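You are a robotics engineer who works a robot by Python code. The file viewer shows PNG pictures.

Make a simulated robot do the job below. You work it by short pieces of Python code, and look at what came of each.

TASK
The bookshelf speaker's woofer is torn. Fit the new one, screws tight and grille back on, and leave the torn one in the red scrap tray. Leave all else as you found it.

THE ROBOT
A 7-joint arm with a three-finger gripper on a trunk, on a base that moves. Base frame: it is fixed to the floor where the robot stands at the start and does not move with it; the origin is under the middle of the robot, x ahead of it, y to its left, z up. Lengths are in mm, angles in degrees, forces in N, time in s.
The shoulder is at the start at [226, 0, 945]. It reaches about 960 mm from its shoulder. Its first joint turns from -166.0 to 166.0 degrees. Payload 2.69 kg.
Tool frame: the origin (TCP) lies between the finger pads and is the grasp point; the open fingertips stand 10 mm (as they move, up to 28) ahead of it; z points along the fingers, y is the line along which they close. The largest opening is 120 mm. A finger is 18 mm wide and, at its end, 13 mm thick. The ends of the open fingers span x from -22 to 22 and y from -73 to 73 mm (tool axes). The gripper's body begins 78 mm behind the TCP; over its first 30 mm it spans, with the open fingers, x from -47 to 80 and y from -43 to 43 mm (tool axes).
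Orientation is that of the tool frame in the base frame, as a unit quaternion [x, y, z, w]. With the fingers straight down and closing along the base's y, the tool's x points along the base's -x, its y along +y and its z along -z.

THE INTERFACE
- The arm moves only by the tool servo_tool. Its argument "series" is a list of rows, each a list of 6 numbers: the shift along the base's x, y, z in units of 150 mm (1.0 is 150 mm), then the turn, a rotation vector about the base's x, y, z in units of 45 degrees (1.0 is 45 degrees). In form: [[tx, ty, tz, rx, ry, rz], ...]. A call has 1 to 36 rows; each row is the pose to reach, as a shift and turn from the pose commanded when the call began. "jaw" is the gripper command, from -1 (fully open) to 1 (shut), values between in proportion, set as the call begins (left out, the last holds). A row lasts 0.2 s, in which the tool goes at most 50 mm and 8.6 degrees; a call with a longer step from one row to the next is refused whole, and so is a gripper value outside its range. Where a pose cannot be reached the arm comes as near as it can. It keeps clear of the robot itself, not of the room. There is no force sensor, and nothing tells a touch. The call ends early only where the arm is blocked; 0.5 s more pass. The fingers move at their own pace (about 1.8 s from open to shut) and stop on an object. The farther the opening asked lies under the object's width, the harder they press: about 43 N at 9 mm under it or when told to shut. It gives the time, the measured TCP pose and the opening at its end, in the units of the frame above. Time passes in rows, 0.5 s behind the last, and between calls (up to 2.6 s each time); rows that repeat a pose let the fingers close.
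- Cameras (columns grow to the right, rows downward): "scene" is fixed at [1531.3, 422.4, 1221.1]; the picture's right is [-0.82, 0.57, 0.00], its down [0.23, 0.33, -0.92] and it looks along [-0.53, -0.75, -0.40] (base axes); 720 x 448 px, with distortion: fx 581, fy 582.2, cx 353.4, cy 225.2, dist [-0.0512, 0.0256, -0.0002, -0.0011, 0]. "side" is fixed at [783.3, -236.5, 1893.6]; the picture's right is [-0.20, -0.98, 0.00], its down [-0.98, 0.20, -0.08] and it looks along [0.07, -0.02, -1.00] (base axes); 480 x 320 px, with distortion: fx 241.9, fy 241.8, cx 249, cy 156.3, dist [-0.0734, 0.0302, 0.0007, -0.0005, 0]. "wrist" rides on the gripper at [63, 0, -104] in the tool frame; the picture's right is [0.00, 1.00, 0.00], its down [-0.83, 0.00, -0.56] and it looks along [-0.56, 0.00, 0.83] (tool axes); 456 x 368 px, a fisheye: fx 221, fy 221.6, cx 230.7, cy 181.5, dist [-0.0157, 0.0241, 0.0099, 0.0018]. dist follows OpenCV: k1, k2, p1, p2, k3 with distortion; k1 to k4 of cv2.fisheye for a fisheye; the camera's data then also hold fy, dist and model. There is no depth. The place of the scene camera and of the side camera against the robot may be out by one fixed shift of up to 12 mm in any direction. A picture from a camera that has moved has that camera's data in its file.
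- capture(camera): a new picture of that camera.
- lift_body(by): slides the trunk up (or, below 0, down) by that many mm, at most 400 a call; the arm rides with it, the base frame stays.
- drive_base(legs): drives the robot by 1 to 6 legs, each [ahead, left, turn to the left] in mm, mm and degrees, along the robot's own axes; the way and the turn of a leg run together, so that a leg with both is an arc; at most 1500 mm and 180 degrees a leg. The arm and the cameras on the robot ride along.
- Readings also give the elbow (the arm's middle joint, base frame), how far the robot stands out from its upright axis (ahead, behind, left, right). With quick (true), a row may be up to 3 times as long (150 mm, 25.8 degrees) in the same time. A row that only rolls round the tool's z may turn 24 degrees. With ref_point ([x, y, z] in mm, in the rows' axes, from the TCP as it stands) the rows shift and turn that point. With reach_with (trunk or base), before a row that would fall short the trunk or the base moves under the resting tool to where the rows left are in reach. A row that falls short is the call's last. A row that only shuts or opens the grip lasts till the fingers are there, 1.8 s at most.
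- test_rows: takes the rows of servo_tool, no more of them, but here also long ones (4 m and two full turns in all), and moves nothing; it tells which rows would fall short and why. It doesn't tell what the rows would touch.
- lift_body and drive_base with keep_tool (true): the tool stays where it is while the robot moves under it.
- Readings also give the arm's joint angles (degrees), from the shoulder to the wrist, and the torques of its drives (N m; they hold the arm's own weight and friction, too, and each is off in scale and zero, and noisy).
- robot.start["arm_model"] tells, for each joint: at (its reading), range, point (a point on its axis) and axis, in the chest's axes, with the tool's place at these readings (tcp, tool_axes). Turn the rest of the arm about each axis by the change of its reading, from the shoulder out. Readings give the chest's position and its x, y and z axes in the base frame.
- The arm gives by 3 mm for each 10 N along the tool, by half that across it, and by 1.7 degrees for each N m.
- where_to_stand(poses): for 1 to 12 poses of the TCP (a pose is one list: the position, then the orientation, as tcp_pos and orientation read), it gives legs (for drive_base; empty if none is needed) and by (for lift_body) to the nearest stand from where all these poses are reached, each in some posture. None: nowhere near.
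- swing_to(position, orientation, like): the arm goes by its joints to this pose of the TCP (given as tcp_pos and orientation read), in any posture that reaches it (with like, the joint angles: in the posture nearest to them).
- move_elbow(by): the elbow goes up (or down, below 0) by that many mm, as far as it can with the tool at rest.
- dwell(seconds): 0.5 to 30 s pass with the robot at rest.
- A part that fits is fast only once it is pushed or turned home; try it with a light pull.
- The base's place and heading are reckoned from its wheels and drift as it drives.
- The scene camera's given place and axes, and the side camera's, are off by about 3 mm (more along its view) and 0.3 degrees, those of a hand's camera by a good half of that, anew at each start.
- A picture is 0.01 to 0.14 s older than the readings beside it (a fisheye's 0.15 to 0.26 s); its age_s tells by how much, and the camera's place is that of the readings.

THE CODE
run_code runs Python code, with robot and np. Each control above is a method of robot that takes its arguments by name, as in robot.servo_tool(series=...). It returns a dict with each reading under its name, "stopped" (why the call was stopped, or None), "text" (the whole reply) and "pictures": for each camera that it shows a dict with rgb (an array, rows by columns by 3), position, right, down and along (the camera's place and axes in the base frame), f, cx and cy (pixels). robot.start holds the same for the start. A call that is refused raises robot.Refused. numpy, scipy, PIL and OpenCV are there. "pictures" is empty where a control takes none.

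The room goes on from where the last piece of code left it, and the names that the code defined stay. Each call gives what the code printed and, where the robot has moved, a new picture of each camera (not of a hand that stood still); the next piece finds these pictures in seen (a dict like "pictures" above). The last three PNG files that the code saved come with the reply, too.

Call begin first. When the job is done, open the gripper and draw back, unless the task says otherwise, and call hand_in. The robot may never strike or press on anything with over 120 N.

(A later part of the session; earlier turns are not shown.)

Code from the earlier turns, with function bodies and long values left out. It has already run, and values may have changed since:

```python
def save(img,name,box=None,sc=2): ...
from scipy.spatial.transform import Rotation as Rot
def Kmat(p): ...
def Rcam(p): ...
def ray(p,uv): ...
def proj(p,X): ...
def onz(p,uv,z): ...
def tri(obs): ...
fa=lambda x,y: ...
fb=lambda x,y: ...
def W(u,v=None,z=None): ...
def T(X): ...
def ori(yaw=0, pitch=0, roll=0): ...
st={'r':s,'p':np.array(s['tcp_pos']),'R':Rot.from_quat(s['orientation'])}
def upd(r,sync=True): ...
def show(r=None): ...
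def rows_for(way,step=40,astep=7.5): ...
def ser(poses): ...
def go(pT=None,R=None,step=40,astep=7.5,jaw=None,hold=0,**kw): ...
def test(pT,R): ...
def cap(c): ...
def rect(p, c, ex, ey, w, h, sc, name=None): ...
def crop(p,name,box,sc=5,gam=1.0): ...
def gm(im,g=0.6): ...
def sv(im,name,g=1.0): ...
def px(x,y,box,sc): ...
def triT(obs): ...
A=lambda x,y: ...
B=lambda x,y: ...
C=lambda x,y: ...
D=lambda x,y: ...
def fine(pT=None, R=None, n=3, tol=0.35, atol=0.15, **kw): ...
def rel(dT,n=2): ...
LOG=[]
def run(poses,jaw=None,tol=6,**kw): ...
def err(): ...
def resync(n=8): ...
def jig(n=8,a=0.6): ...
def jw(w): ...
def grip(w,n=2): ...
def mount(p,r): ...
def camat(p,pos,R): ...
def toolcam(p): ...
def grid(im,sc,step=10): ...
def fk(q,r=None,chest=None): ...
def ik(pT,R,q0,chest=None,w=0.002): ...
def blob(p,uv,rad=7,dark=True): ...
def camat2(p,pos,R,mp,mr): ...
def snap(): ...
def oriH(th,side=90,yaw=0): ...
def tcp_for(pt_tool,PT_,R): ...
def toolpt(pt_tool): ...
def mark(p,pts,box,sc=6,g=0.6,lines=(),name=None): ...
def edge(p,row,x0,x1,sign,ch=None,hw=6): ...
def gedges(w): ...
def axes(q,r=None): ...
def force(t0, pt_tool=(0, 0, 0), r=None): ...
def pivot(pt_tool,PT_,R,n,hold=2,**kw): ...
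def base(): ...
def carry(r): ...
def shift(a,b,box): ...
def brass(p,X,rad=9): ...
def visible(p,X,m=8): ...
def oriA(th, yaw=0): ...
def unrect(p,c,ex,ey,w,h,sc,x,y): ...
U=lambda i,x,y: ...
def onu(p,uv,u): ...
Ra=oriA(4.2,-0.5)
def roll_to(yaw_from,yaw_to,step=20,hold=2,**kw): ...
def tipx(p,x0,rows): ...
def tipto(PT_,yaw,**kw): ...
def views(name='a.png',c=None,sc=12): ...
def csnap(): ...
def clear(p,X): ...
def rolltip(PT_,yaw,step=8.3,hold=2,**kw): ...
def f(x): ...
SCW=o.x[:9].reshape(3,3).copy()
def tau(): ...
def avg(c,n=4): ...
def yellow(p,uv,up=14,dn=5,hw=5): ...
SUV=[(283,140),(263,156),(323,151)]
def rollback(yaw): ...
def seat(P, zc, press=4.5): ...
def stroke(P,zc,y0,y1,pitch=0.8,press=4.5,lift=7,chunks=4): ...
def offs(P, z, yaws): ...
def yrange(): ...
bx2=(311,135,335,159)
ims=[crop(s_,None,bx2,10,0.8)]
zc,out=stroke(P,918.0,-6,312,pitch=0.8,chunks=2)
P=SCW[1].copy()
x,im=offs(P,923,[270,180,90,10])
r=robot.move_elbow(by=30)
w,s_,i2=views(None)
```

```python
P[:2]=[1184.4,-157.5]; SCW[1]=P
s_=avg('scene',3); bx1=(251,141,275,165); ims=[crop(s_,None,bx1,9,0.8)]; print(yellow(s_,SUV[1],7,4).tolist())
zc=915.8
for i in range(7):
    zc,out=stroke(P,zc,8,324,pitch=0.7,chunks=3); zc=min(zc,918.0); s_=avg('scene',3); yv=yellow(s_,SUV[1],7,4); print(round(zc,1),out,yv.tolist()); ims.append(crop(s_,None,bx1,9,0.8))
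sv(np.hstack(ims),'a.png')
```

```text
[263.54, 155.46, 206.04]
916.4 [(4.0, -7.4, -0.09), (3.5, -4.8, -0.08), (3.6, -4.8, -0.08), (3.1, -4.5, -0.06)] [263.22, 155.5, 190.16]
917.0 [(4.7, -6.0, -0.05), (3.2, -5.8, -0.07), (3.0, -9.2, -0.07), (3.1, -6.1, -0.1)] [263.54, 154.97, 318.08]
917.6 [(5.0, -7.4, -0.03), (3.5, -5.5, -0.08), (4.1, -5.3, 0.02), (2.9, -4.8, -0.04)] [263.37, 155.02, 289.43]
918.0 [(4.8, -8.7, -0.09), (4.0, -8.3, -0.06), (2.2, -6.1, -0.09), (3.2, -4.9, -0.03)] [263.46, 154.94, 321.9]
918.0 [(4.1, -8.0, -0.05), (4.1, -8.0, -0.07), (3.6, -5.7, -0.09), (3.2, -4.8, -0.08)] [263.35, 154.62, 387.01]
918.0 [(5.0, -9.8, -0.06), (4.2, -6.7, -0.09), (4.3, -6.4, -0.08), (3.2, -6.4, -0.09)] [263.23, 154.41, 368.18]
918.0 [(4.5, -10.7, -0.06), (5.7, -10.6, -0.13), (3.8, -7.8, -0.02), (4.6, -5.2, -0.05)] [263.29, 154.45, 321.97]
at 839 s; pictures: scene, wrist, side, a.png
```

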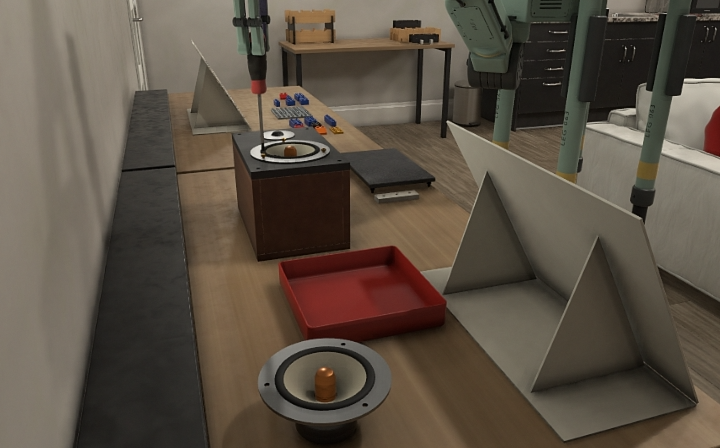

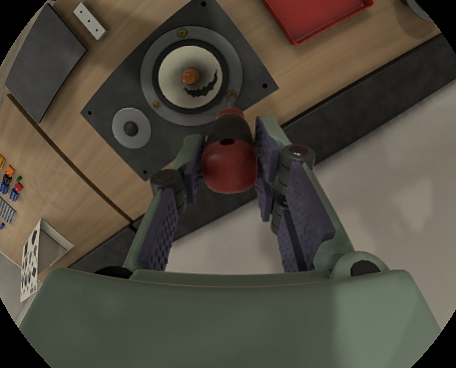

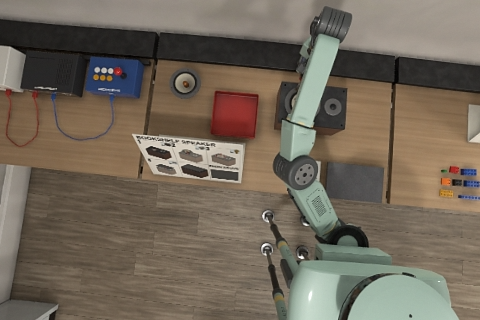

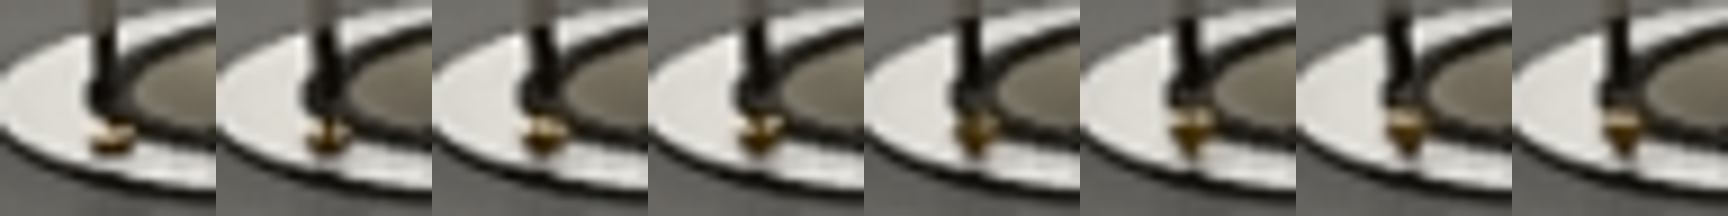

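```python
zc,out=stroke(P,917.8,8,324,pitch=0.7,chunks=2); s_=avg('scene',3); print(out,[yellow(s_,SUV[k],7,4).tolist() for k in range(3)]); S_LOOSE=s_
rolltip([P[0],P[1],930],324); rolltip([1100,-220,932],250); rolltip([980,-230,932],180); tipto([920,-223,870],180); show()
carry(robot.drive_base(legs=[[-380,-55,0]]))
go([780,-200,1020],oriA(90)); show()
carry(robot.lift_body(by=-33))
go([760,-170,970],oriA(40)); go([720,-150,860],Ra); go([712,-150,800],Ra,hold=2); jig(6); show()
w=camat(snap(),st['p'],st['R'])
sv(grid(rect(w,[800,-150,741.5],[0,-1,0],[-1,0,0],440,260,3.5),3.5,20),'a.png',0.8)
```

```text
[(5.8, -10.6, -0.08), (4.8, -7.6, -0.13), (4.3, -8.1, -0.11)] [[283.65, 139.49, 258.37], [263.28, 154.45, 320.24], [323.06, 149.42, 181.71]]
t 861.9 T [ 921.8 -222.  1071.4] ypr [179.9  -0.    0. ] grip 32.7 stopped None
   q [-85.3, 108.7, 52.7, 121.6, 52.8, 108.7, -48.8] tau [0.81, 17.33, -5.87, -5.86, -0.14, 0.17, -0.02] elbowT [ 681.     8.6 1171.4]
t 864.5 T [ 541.7 -277.5 1070. ] ypr [180.    0.1  -0.1] grip 32.7 stopped None
   q [-85.2, 108.7, 52.8, 121.6, 52.7, 108.8, -48.8] tau [0.04, 16.98, -6.1, -5.21, 0.02, -0.03, -0.11] elbowT [ 299.9  -42.8 1172.8]
base [  21.7 -373.4] -17.0 chest z 1035.0 [-612.0, 1.0]
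t 866.4 T [ 777.6 -201.  1020.3] ypr [180.    0.1  -0.1] grip 32.7 stopped None
   q [-59.9, 108.7, 78.8, 78.5, 73.4, 104.3, -22.3] tau [0.31, 28.14, -8.52, -3.17, 0.02, 0.0, -0.08] elbowT [ 446.6  -98.4 1157.4]
t 867.4 T [ 778.9 -198.5  986.9] ypr [180.    0.1   0. ] grip 32.7 stopped None
   q [-59.9, 109.0, 78.9, 78.3, 73.2, 104.2, -22.1] tau [0.07, 26.89, -7.91, -2.84, -0.02, -0.12, -0.1] elbowT [ 442.1  -98.6 1126.1]
base [  21.2 -373.5] -17.0 chest z 1002.1 [-579.0, 34.0]
NOTE ["out of reach, approached as far as the arm can: row 1 (row 1: the arm would meet the robot's body; short by 15.0 mm and 0.0 degrees)"]
t 872.0 T [ 717.1 -150.   845.4] ypr [-178.5  -85.9    2. ] grip 32.7 stopped None
   q [-120.9, 50.5, 100.9, 132.3, 147.9, 24.1, -20.0] tau [1.17, 11.81, -7.21, 5.85, 0.11, -2.55, -0.11] elbowT [ 131.9 -123.3  768.7]
Traceback (most recent call last):
  File "code68", line 7, in <module>
    go([760,-170,970],oriA(40)); go([720,-150,860],Ra); go([712,-150,800],Ra,hold=2); jig(6); show()
                                                        ~~^^^^^^^^^^^^^^^^^^^^^^^^^^
  File "code3", line 49, in go
    return run(poses,jaw,**kw)
  File "code13", line 19, in run
    show(r); raise RuntimeError('OFF by %s mm %s deg'%(T(ev),T(er)))
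             ^^^^^^^^^^^^^^^^^^^^^^^^^^^^^^^^^^^^^^^^^^^^^^^^^^^^^^^
RuntimeError: OFF by [ 5.1  0.  45.4] mm [-0.1 -0.1  0. ] deg
at 872 s; pictures: scene, wrist, side
```

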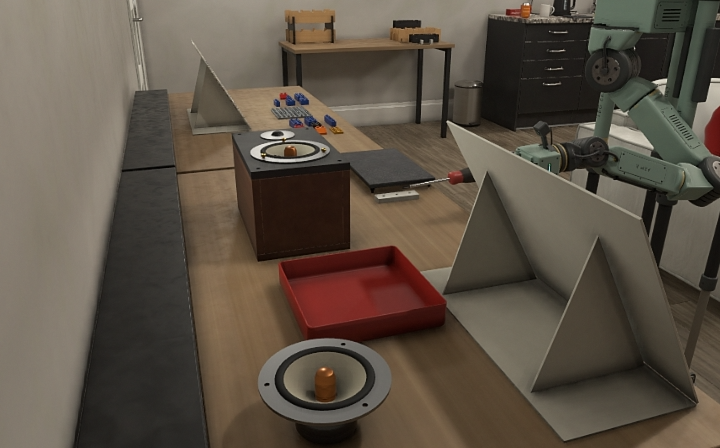

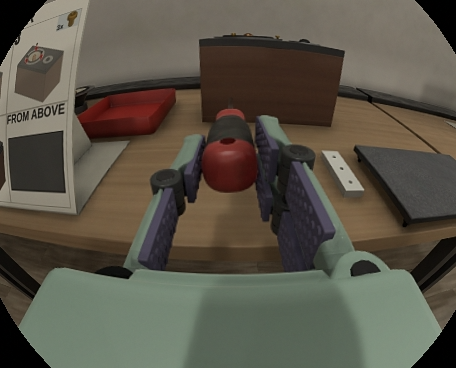

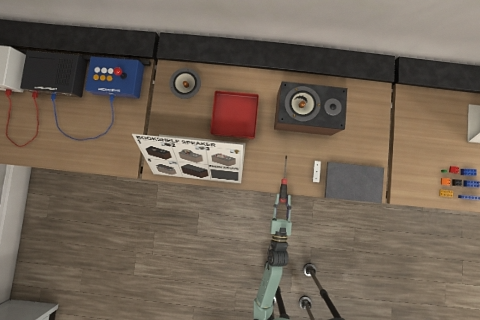

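```python
upd(st['r']); LOG.clear()
r=robot.move_elbow(by=-120); st['r']=r; show(); print(r['text'][-300:])
print(test([712,-150,760],Ra))
go([712,-150,800],Ra,step=20,hold=2); jig(6); show()
w=camat(snap(),st['p'],st['R'])
sv(grid(rect(w,[800,-150,741.5],[0,-1,0],[-1,0,0],440,260,3.5),3.5,20),'a.png',0.8)
mark(w,[toolpt([0,0,z]) for z in (-8,28,100,199)],(170,60,290,260),5,g=0.6,name='b.png');
```

```text
t 872.4 T [ 717.6 -149.8  845. ] ypr [-178.5  -85.9    2. ] grip 32.7 stopped None
   q [-120.8, 50.6, 100.8, 132.2, 147.9, 24.1, -20.0] tau [0.34, 11.75, -6.64, 6.43, 0.23, -2.58, -0.11] elbowT [ 131.9 -123.3  768.7]
 reach, approached as far as the arm can: row 1
trunk travel left (down, up): [-579.0, 34.0]
robot x, y, heading: [-89.6, -363.2, -17.0]
stands out: [728.0, 306.0, 326.0, 306.0]
chest position: [30.2, -399.8, 1001.7]
chest axes: [[0.9564, -0.2919, -0.0001], [0.2919, 0.9564, 0.0], [0.0001, 0.0, 1.0]]
would fall short: row 1, 2 (row 1: the arm would meet the robot's body; short by 41.0 mm and 0.0 degrees; another posture of the arm reaches the last pose; with reach_with the robot looks for a place from which the rows are in reach)
NOTE ["out of reach, approached as far as the arm can: row 2 (row 2: the arm would meet the robot's body; short by 15.0 mm and 0.0 degrees)"]
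t 873.8 T [ 715.3 -150.7  831.3] ypr [-179.5  -85.8    0.9] grip 32.7 stopped None
   q [-120.1, 57.1, 105.7, 131.4, 163.6, 19.0, -38.4] tau [0.09, 11.86, -7.38, 5.82, 0.4, -2.28, -0.04] elbowT [ 125.  -101.5  798.3]
Traceback (most recent call last):
  File "code69", line 5, in <module>
    go([712,-150,800],Ra,step=20,hold=2); jig(6); show()
    ~~^^^^^^^^^^^^^^^^^^^^^^^^^^^^^^^^^^
  File "code3", line 49, in go
    return run(poses,jaw,**kw)
  File "code13", line 19, in run
    show(r); raise RuntimeError('OFF by %s mm %s deg'%(T(ev),T(er)))
             ^^^^^^^^^^^^^^^^^^^^^^^^^^^^^^^^^^^^^^^^^^^^^^^^^^^^^^^
RuntimeError: OFF by [ 3.3 -0.7 31.3] mm [-0.1 -0.   0.1] deg
at 874 s; pictures: scene, wrist, side
```

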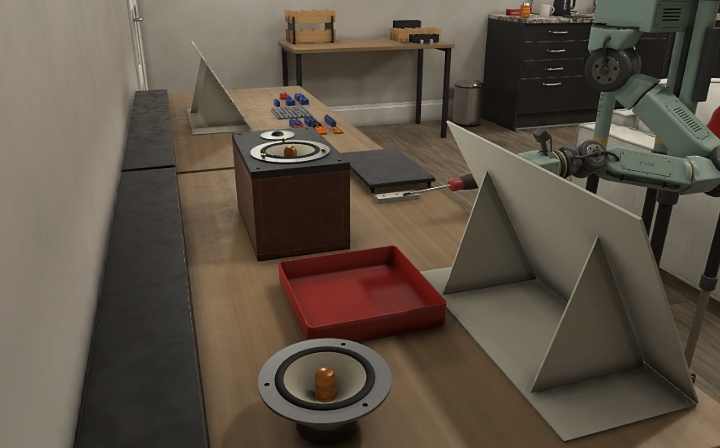

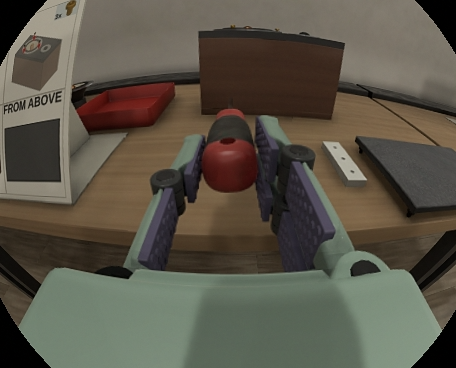

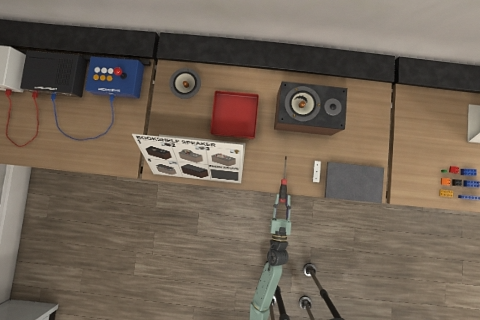

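```python
upd(st['r']); LOG.clear()
go([730,-170,880],Ra,step=20); go([725,-260,920],Ra,step=20); show()
carry(robot.drive_base(legs=[[0,110,0]]))
carry(robot.lift_body(by=-120))
print(test([712,-150,758],Ra), test([660,-150,758],Ra))
```

```text
t 876.3 T [ 726.7 -259.9  920.5] ypr [-179.6  -85.9    0.8] grip 32.7 stopped None
   q [-104.3, 37.7, 89.8, 145.7, 161.4, 51.3, -26.1] tau [0.14, 10.04, -3.97, 5.42, 0.53, -2.58, -0.07] elbowT [ 225.2 -152.7  715.3]
t 878.0 T [ 726.2 -150.4  919.6] ypr [-178.7  -86.     1.8] grip 32.7 stopped None
   q [-104.6, 37.7, 90.0, 145.7, 161.3, 51.1, -26.0] tau [0.28, 10.16, -4.03, 5.29, 0.49, -2.67, -0.07] elbowT [221.2 -44.6 715.1]
base [  18.3 -267.2] -17.2 chest z 1001.8 [-578.0, 35.0]
t 880.0 T [ 727.3 -150.9  800.9] ypr [-179.7  -86.     0.5] grip 32.7 stopped None
   q [-104.6, 37.6, 90.2, 145.7, 161.5, 51.0, -26.0] tau [0.11, 8.65, -3.85, 5.4, 0.64, -2.63, -0.05] elbowT [224.3 -44.6 597.2]
base [  18.3 -266.8] -17.2 chest z 882.9 [-458.0, 155.0]
every row is in reach would fall short: row 1 (row 1: joint 4 at its end (1 is at the shoulder); short by 69.0 mm and 0.0 degrees; the last pose is in reach with the trunk moved by 100.0 mm; with reach_with the robot looks for a place from which the rows are in reach)
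at 880 s; pictures: scene, wrist, side
```

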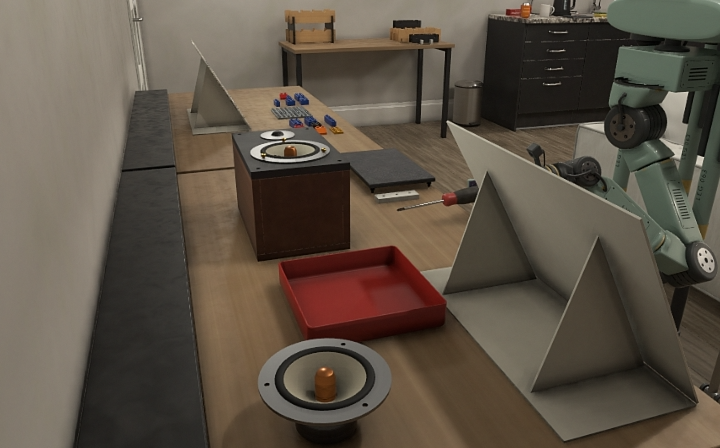

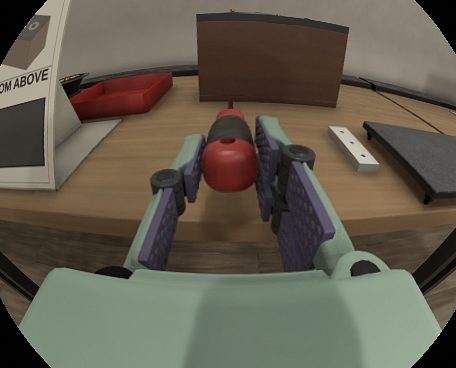

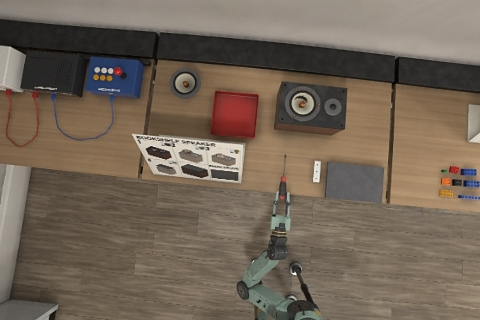

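```python
carry(robot.drive_base(legs=[[-80,0,0]]))
go([712,-150,800],Ra,step=20,hold=2); jig(6); show()
print(test([712,-150,758],Ra), test([660,-150,758],Ra))
w=camat(snap(),st['p'],st['R'])
sv(grid(rect(w,[800,-150,741.5],[0,-1,0],[-1,0,0],440,260,3.5),3.5,20),'a.png',0.8)
mark(w,[toolpt([0,0,z]) for z in (-8,28,100,199)],(170,60,290,260),5,g=0.6,name='b.png');
def rackpos(w):
    P0=np.array([[824.2,-315.6,752.1],[856.4,-316.0,752.0],[888.7,-316.5,751.9]])
    return np.array([T(onz(w,blob(w,proj(w,W(X+RO)),4),752)) for X in P0])
RO=np.array([3,2,0.]); print(rackpos(w))
```

```text
t 881.2 T [ 645.4 -150.8  799.7] ypr [-178.7  -86.     1.8] grip 32.7 stopped None
   q [-104.8, 37.7, 90.2, 145.7, 161.3, 50.9, -26.0] tau [0.6, 9.8, -4.37, 6.11, 0.5, -2.36, -0.1] elbowT [140.5 -45.6 600.5]
base [ -61.4 -268.1] -16.7 chest z 881.1 [-459.0, 154.0]
resync [-1.3  0.6 -0.1] [-0.1 -0.2  0.1]
t 885.8 T [ 709.9 -149.   799.1] ypr [-178.6  -86.     1.7] grip 32.7 stopped None
   q [-88.5, 38.3, 79.6, 135.2, 164.1, 50.1, -27.3] tau [0.22, 12.31, -5.07, 5.6, 0.68, -2.63, -0.08] elbowT [205.3 -38.2 605.8]
every row is in reach every row is in reach
[[ 825.7 -310.9  752. ]
 [ 858.  -311.   752. ]
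 [ 889.7 -311.2  752. ]]
at 886 s; pictures: scene, wrist, side, a.png, b.png
```

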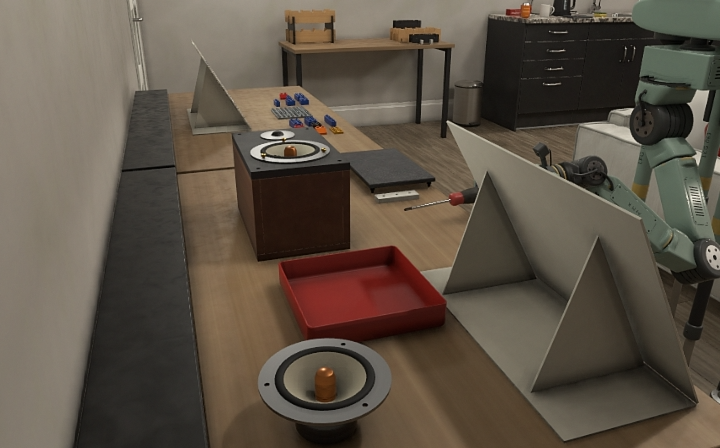

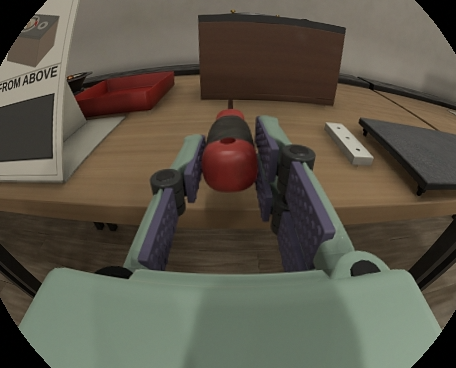

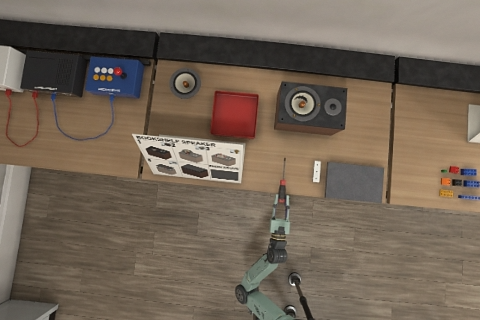

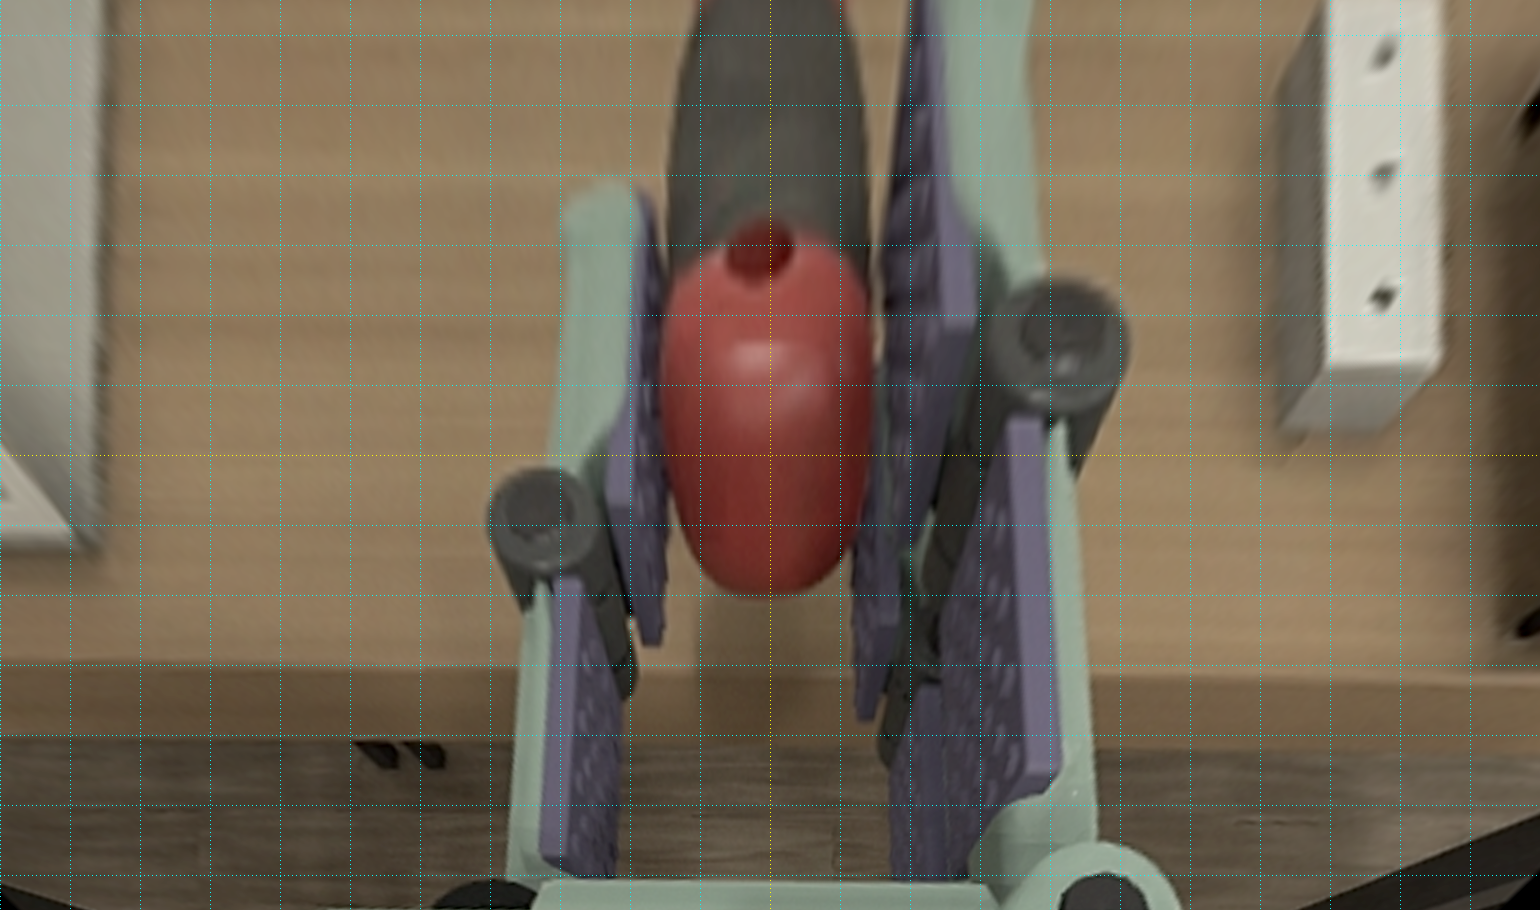

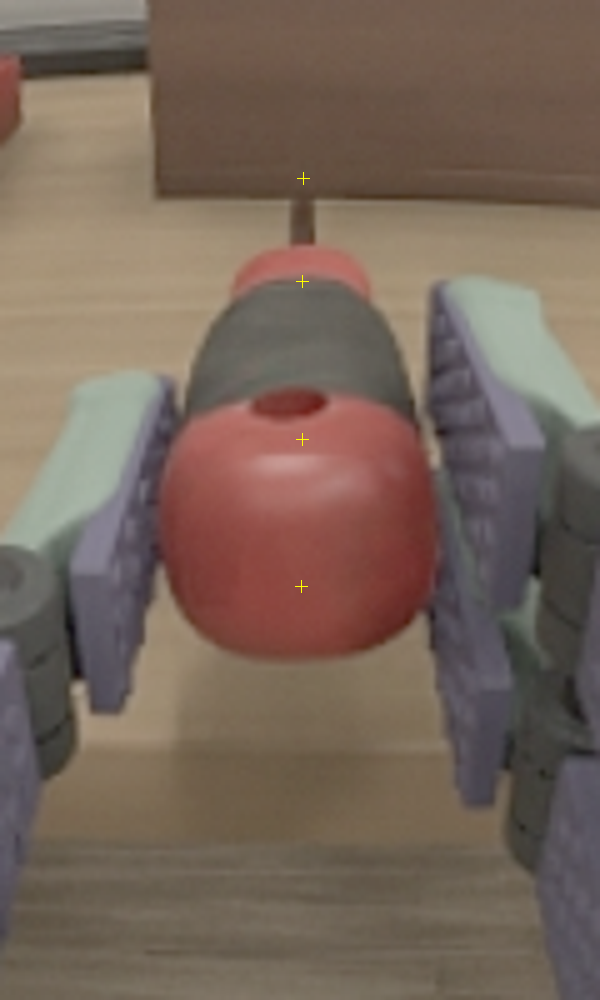

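```python
Ra2=oriA(2.9,-0.5)
go([709,-150,768],Ra2,step=8,hold=2); go([709,-150,766],Ra2,hold=2); t1=tau()
for z in np.arange(764,754,-1.):
    go([709,-150,z],Ra2,hold=3); F=force(t1,[0,0,60]); print(z,err(),F,(tau()-t1)[4:].round(2).tolist())
    if F[2]<-3: break
w=camat(snap(),st['p'],st['R']); i1=mark(w,[toolpt([0,0,z]) for z in (-8,28,100,199)],(170,60,290,260),5,g=0.6)
sv(i1,'a.png')
```

```text
764.0 (array([0.3, 0. , 0.2]), array([0.1, 0.1, 0.1])) [ 0.8 -0.3  0.3] [-0.07, -0.14, -0.02]
763.0 (array([-0.6,  0.4, -0.4]), array([0. , 0.1, 0. ])) [ 1.  -0.2  0.2] [-0.06, -0.1, 0.04]
762.0 (array([-1. ,  0.6, -0.7]), array([0. , 0.1, 0. ])) [-0.2 -0.2  0.3] [-0.06, -0.1, 0.01]
761.0 (array([-1. ,  0.6,  0. ]), array([0. , 0.2, 0.2])) [-0.4 -0.4  0.2] [-0.1, -0.08, 0.0]
760.0 (array([-0.4,  0.1,  1.1]), array([ 0.1,  0.1, -0.1])) [ 0.4 -0.4 -1.2] [-0.19, 0.27, 0.04]
759.0 (array([ 0.1, -0. ,  1.7]), array([ 0.1, -0.2,  0. ])) [-0.1 -0.7 -3.1] [-0.27, 0.85, 0.06]
at 893 s; pictures: scene, wrist, side, a.png
```

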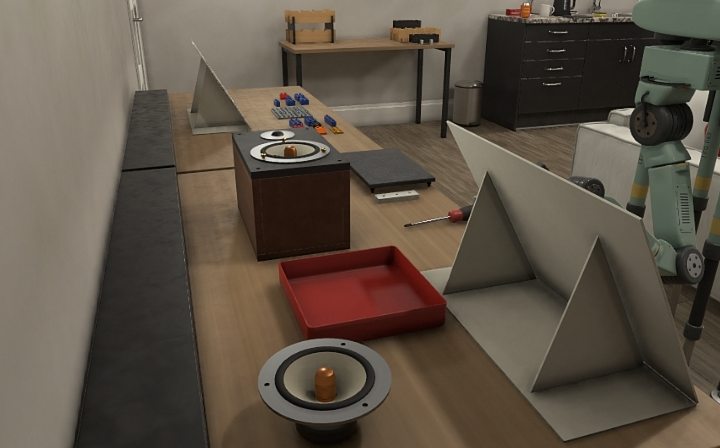

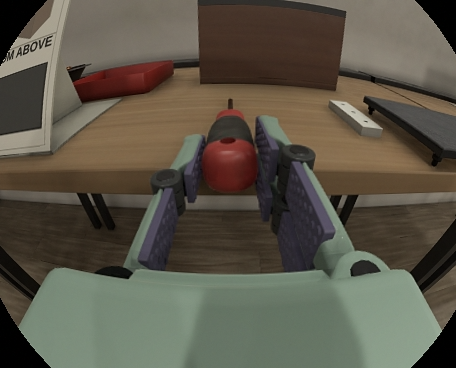

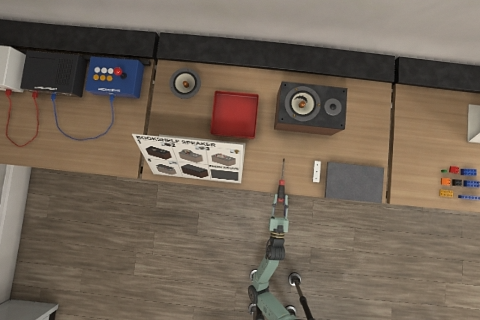

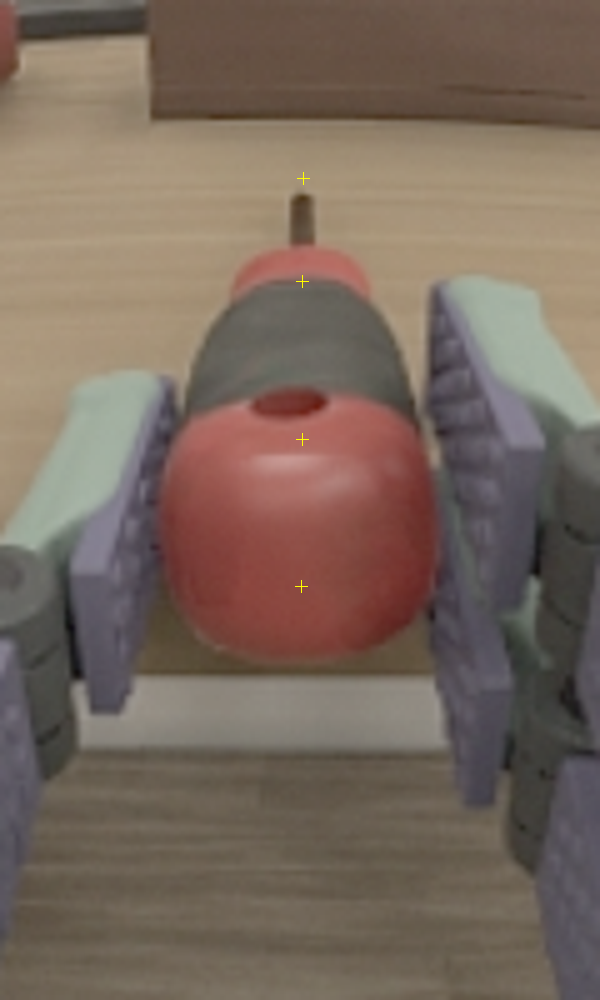

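```python
go([709,-150,760],Ra2,hold=2); grip(38,4); w=camat(snap(),st['p'],st['R']); i1=mark(w,[],(170,60,290,260),4,g=0.6)
robot.dwell(seconds=1.5); w=camat(snap(),st['p'],st['R']); i2=mark(w,[],(170,60,290,260),4,g=0.6)
sv(np.hstack([i1,i2]),'a.png'); print(st['r']['grip_width'])
```

```text
37.5
at 897 s; pictures: scene, wrist, side, a.png
```

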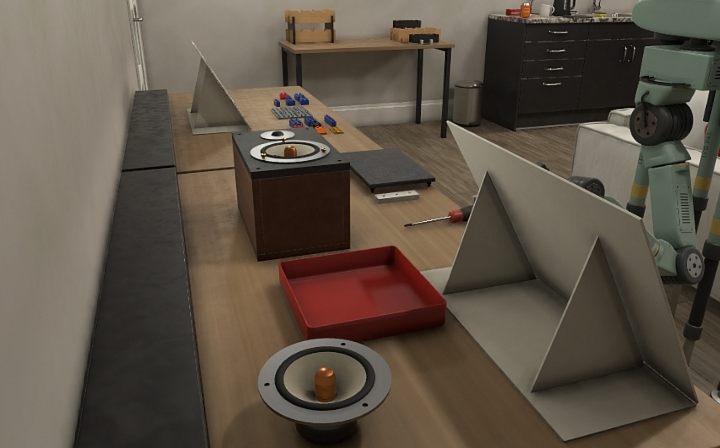

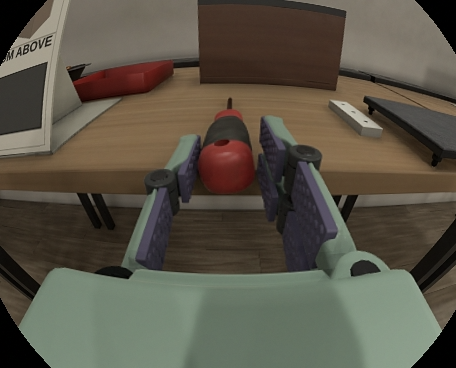

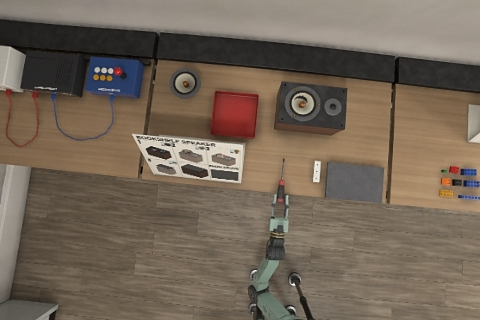

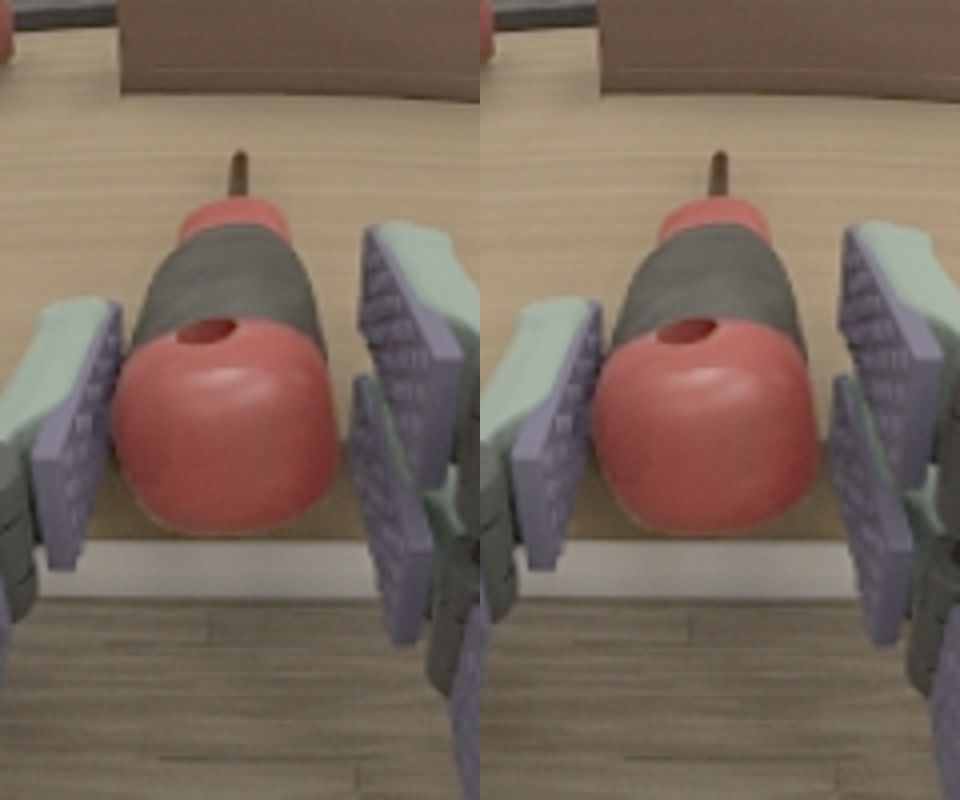

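```python
grip(60,4); w=camat(snap(),st['p'],st['R']); DRV_REF=w; DRV_REF_BASE=st['r']['robot x, y, heading']
go([665,-150,762],Ra2,step=10,hold=1); show()
carry(robot.lift_body(by=152))
go([640,-200,980],oriA(45)); go([520,-230,1000],oriA(90)); show()
r=robot.move_elbow(by=200); st['r']=r; show()
carry(robot.drive_base(legs=[[200,-90,0]]))
sd=cap('side'); crop(sd,'a.png',(200,130,420,320),5);
print(T(onz(cap('side'),(267,215),0)))
```

```text
t 899.6 T [ 664.1 -151.3  760.4] ypr [178.7 -87.1  -1. ] grip 59.6 stopped None
   q [-112.1, 20.8, 96.4, 140.3, 158.1, 47.1, -5.3] tau [0.46, 3.55, -1.67, 7.47, 0.05, -2.47, -0.13] elbowT [ 148.8 -137.2  543.3]
t 902.1 T [ 666.  -150.2  911.7] ypr [178.6 -87.1  -0.9] grip 59.6 stopped None
   q [-110.9, 20.4, 95.0, 140.4, 157.8, 47.8, -5.0] tau [0.98, 4.2, -1.67, 7.55, -0.07, -2.28, -0.12] elbowT [ 154.1 -140.3  695.9]
base [ -61.7 -268.1] -16.7 chest z 1029.7 [-611.0, 2.0]
t 905.4 T [ 519.6 -229.2 1002.1] ypr [-179.9    0.5   -0. ] grip 59.6 stopped None
   q [-64.7, 94.4, 58.7, 121.9, 67.9, 113.6, -63.1] tau [1.05, 20.06, -7.23, -3.35, -0.14, 0.05, -0.05] elbowT [ 339.8   42.9 1082.3]
t 906.5 T [ 519.2 -230.2 1001. ] ypr [180.    0.4  -0.2] grip 59.6 stopped None
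   q [-75.0, 115.9, 69.1, 121.5, 56.9, 92.9, -52.0] tau [-0.16, 15.48, -6.88, -5.35, -0.13, -0.05, -0.04] elbowT [ 278.6   34.2 1198.8]
t 908.5 T [ 722.2 -320.5 1002.1] ypr [180.    0.3   0.3] grip 59.6 stopped None
   q [-75.1, 115.7, 69.0, 121.5, 57.0, 92.9, -52.0] tau [0.29, 15.7, -6.75, -5.56, -0.06, -0.05, -0.05] elbowT [ 481.7  -57.6 1198.7]
base [ 138.2 -354.2] -17.4 chest z 1032.7 [-610.0, 3.0]
[ 521.9 -164.9    0. ]
at 908 s; pictures: scene, wrist, side, a.png
```

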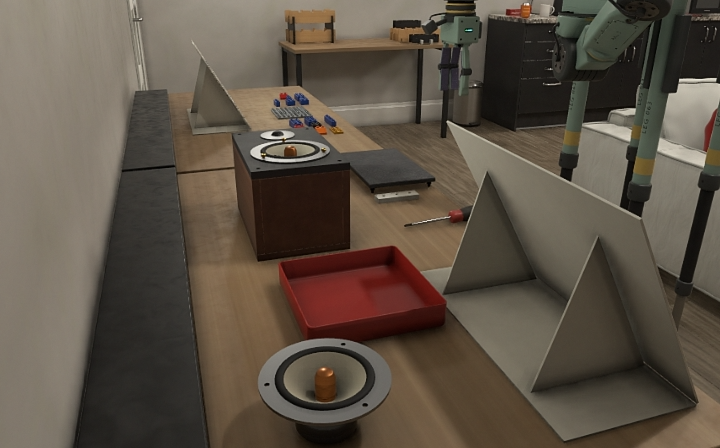

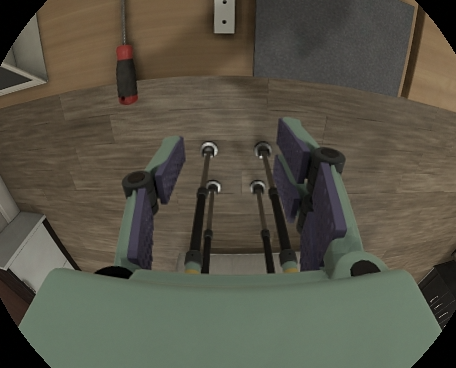

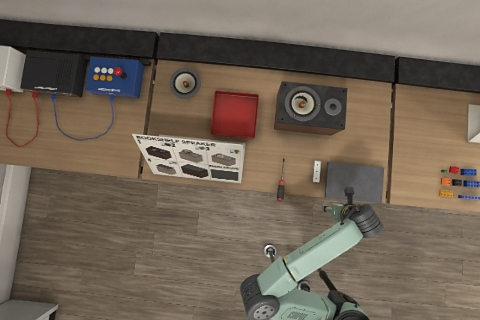

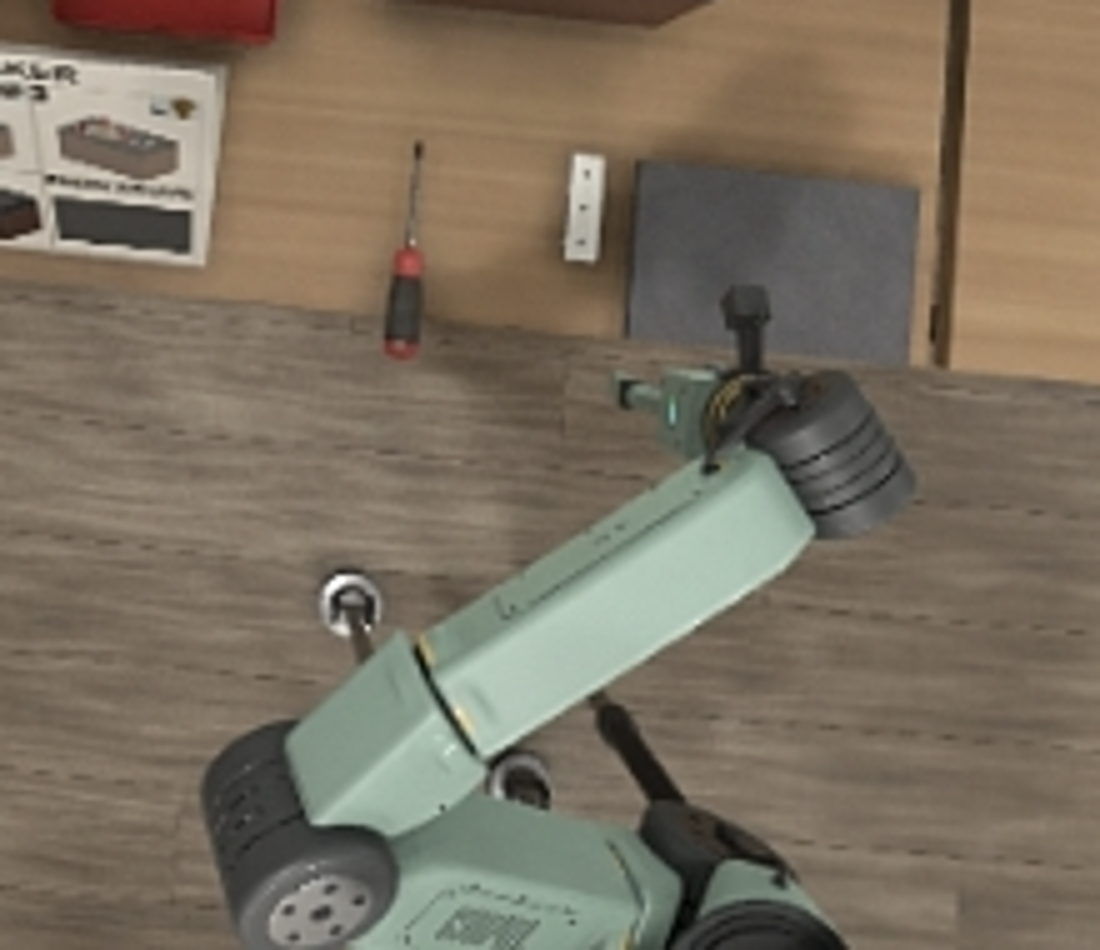

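```python
carry(robot.drive_base(legs=[[240,-20,0]]))
def jsnap(P,R,n=6,**kw):
    go(P,R,hold=2,**kw); p0=st['p'].copy(); E=[]
    for i in range(n):
        run([(p0+[0,0,0.9*(1-i%2)],st['R'])]*2); E.append(LOG[-1])
    e=np.mean([x[0] for x in E],0); a=np.mean([x[1] for x in E],0)
    w=camat(snap(),st['p']+e,Rot.from_rotvec(np.radians(a))*st['R']); w['off']=(T(e),T(a)); return w
go([1000,-250,1000],ori(180,0),jaw=-1); jig(6)
WV=[jsnap(P,ori(y,0)) for P,y in [([1120,-190,950],180),([1127,-190,950],90),([1135,-190,950],0)]]
for w in WV: print(w['off'])
SCR=[]
for X in SCW:
    X=np.array([X[0],X[1],918]); x,e=triT([(p,brass(p,X,12)) for p in WV]); SCR.append(x); print(x,e)
SCR=np.array(SCR); print(SCR.mean(0))
sv(np.vstack([np.hstack([crop(p,None,tuple(int(a) for a in np.r_[proj(p,W(X)).round()-15,proj(p,W(X)).round()+15]),12,0.7) for X in SCR]) for p in WV]),'a.png')
```

```text
t 910.5 T [ 963.  -341.6 1001.5] ypr [179.7   0.3   0.3] grip 59.6 stopped None
   q [-75.1, 115.7, 69.0, 121.6, 57.0, 92.9, -52.0] tau [0.41, 15.84, -6.79, -5.71, -0.07, 0.05, -0.09] elbowT [ 718.1  -75.6 1199.1]
base [ 378.5 -374.6] -17.2 chest z 1032.3 [-610.0, 3.0]
resync [-0.3  2.  -0. ] [0.3 0.2 0.3]
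(array([ 0.2, -1.8,  0. ]), array([ 0. , -0.2, -0. ]))
(array([-0.7, -1.1,  0.1]), array([ 0. ,  0. , -0.1]))
(array([-0.1, -1.5, -0.4]), array([ 0.2,  0.1, -0.3]))
[1131.5 -256.2  915.8] [array([-1. , -0.1]), array([ 0.6, -0.7]), array([-0.3,  0.7])]
[1189.9 -158.1  916. ] [array([-0.7, -0.3]), array([ 0.7, -0.3]), array([-0.4,  0.5])]
[1075.7 -156.6  915.8] [array([-0.8,  0. ]), array([ 0.7, -0.4]), array([-0.6,  0.7])]
[1132.3 -190.3  915.9]
at 932 s; pictures: scene, wrist, side, a.png
```

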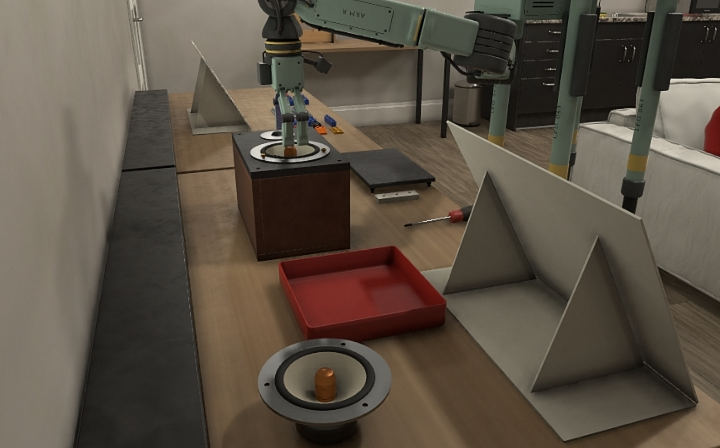

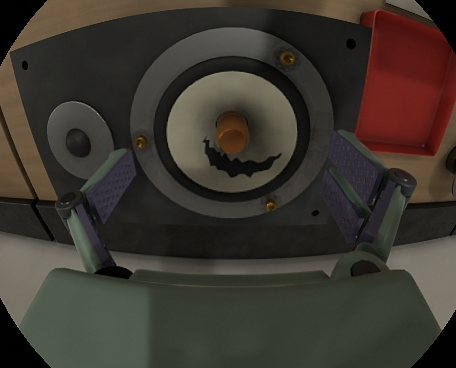

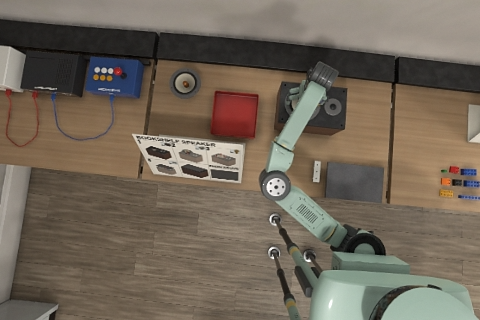

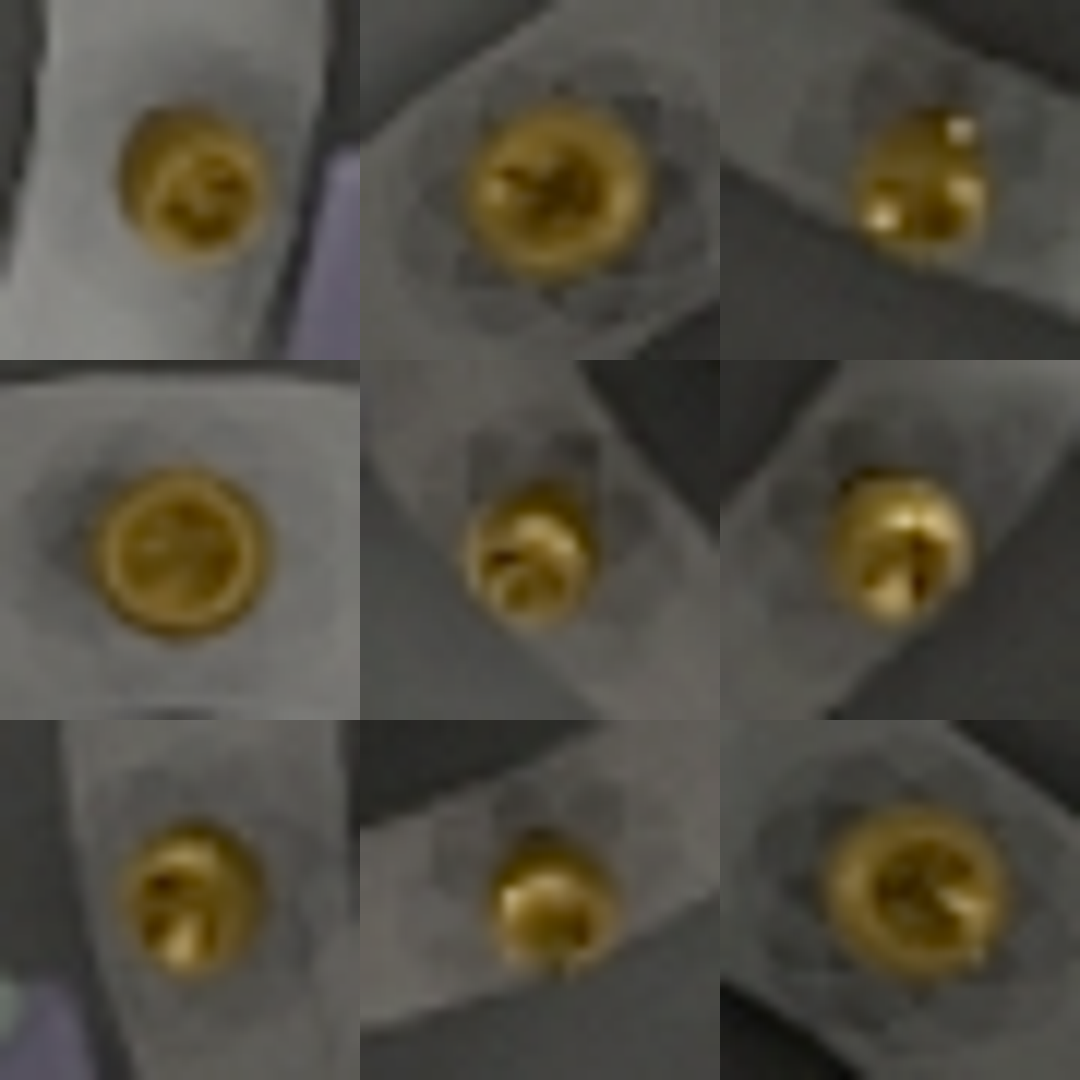

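```python
GP=np.array([6.5,0,28.])   # pinch point at the fingertips' end
def pinchto(PT_,yaw,**kw):
    R=ori(yaw,0); return go(np.array(PT_,float)-T(R.apply(GP)),R,**kw)
def turnto(PT_,yaw):
    y0=st['yaw']; n=int(np.ceil(abs(yaw-y0)/100)); a=toolpt(GP)
    for i in range(1,n+1): pinchto(a+(np.array(PT_)-a)*i/n,y0+(yaw-y0)*i/n,astep=8.3)
    st['yaw']=yaw
def headpos(w,X,z): return T(onz(w,brass(w,[X[0],X[1],z],10),z))
def pv(w,name=None,extra=()):
    return mark(toolcam(w),[GP,[4,7,28],[9,-7,28],[22,7,28],*extra],(195,105,265,175),10,g=0.6,name=name)
st['yaw']=0; k=0; ZH=917.6
P=SCR[k].copy()
pinchto([P[0],P[1],945],0,jaw=jw(14)); turnto([P[0],P[1],935],239.3); pinchto([P[0],P[1],926],239.3,hold=3)
w=csnap(); h=headpos(w,P,ZH); print(h,err(),st['r']['grip_width']); i1=pv(w)
P[:2]=h[:2]; pinchto([P[0],P[1],921],239.3,hold=3); w=csnap(); h=headpos(w,P,ZH); print(h,err()); i2=pv(w)
sv(np.hstack([i1,i2]),'a.png')
```

```text
[1131.6 -254.   917.6] (array([-0.6, -0.3,  1.3]), array([-0. , -0.3, -0.3])) 14.4
[1131.2 -254.   917.6] (array([ 0.9, -1. , -0.4]), array([-0. , -0.3, -0.3]))
at 942 s; pictures: scene, wrist, side, a.png
```

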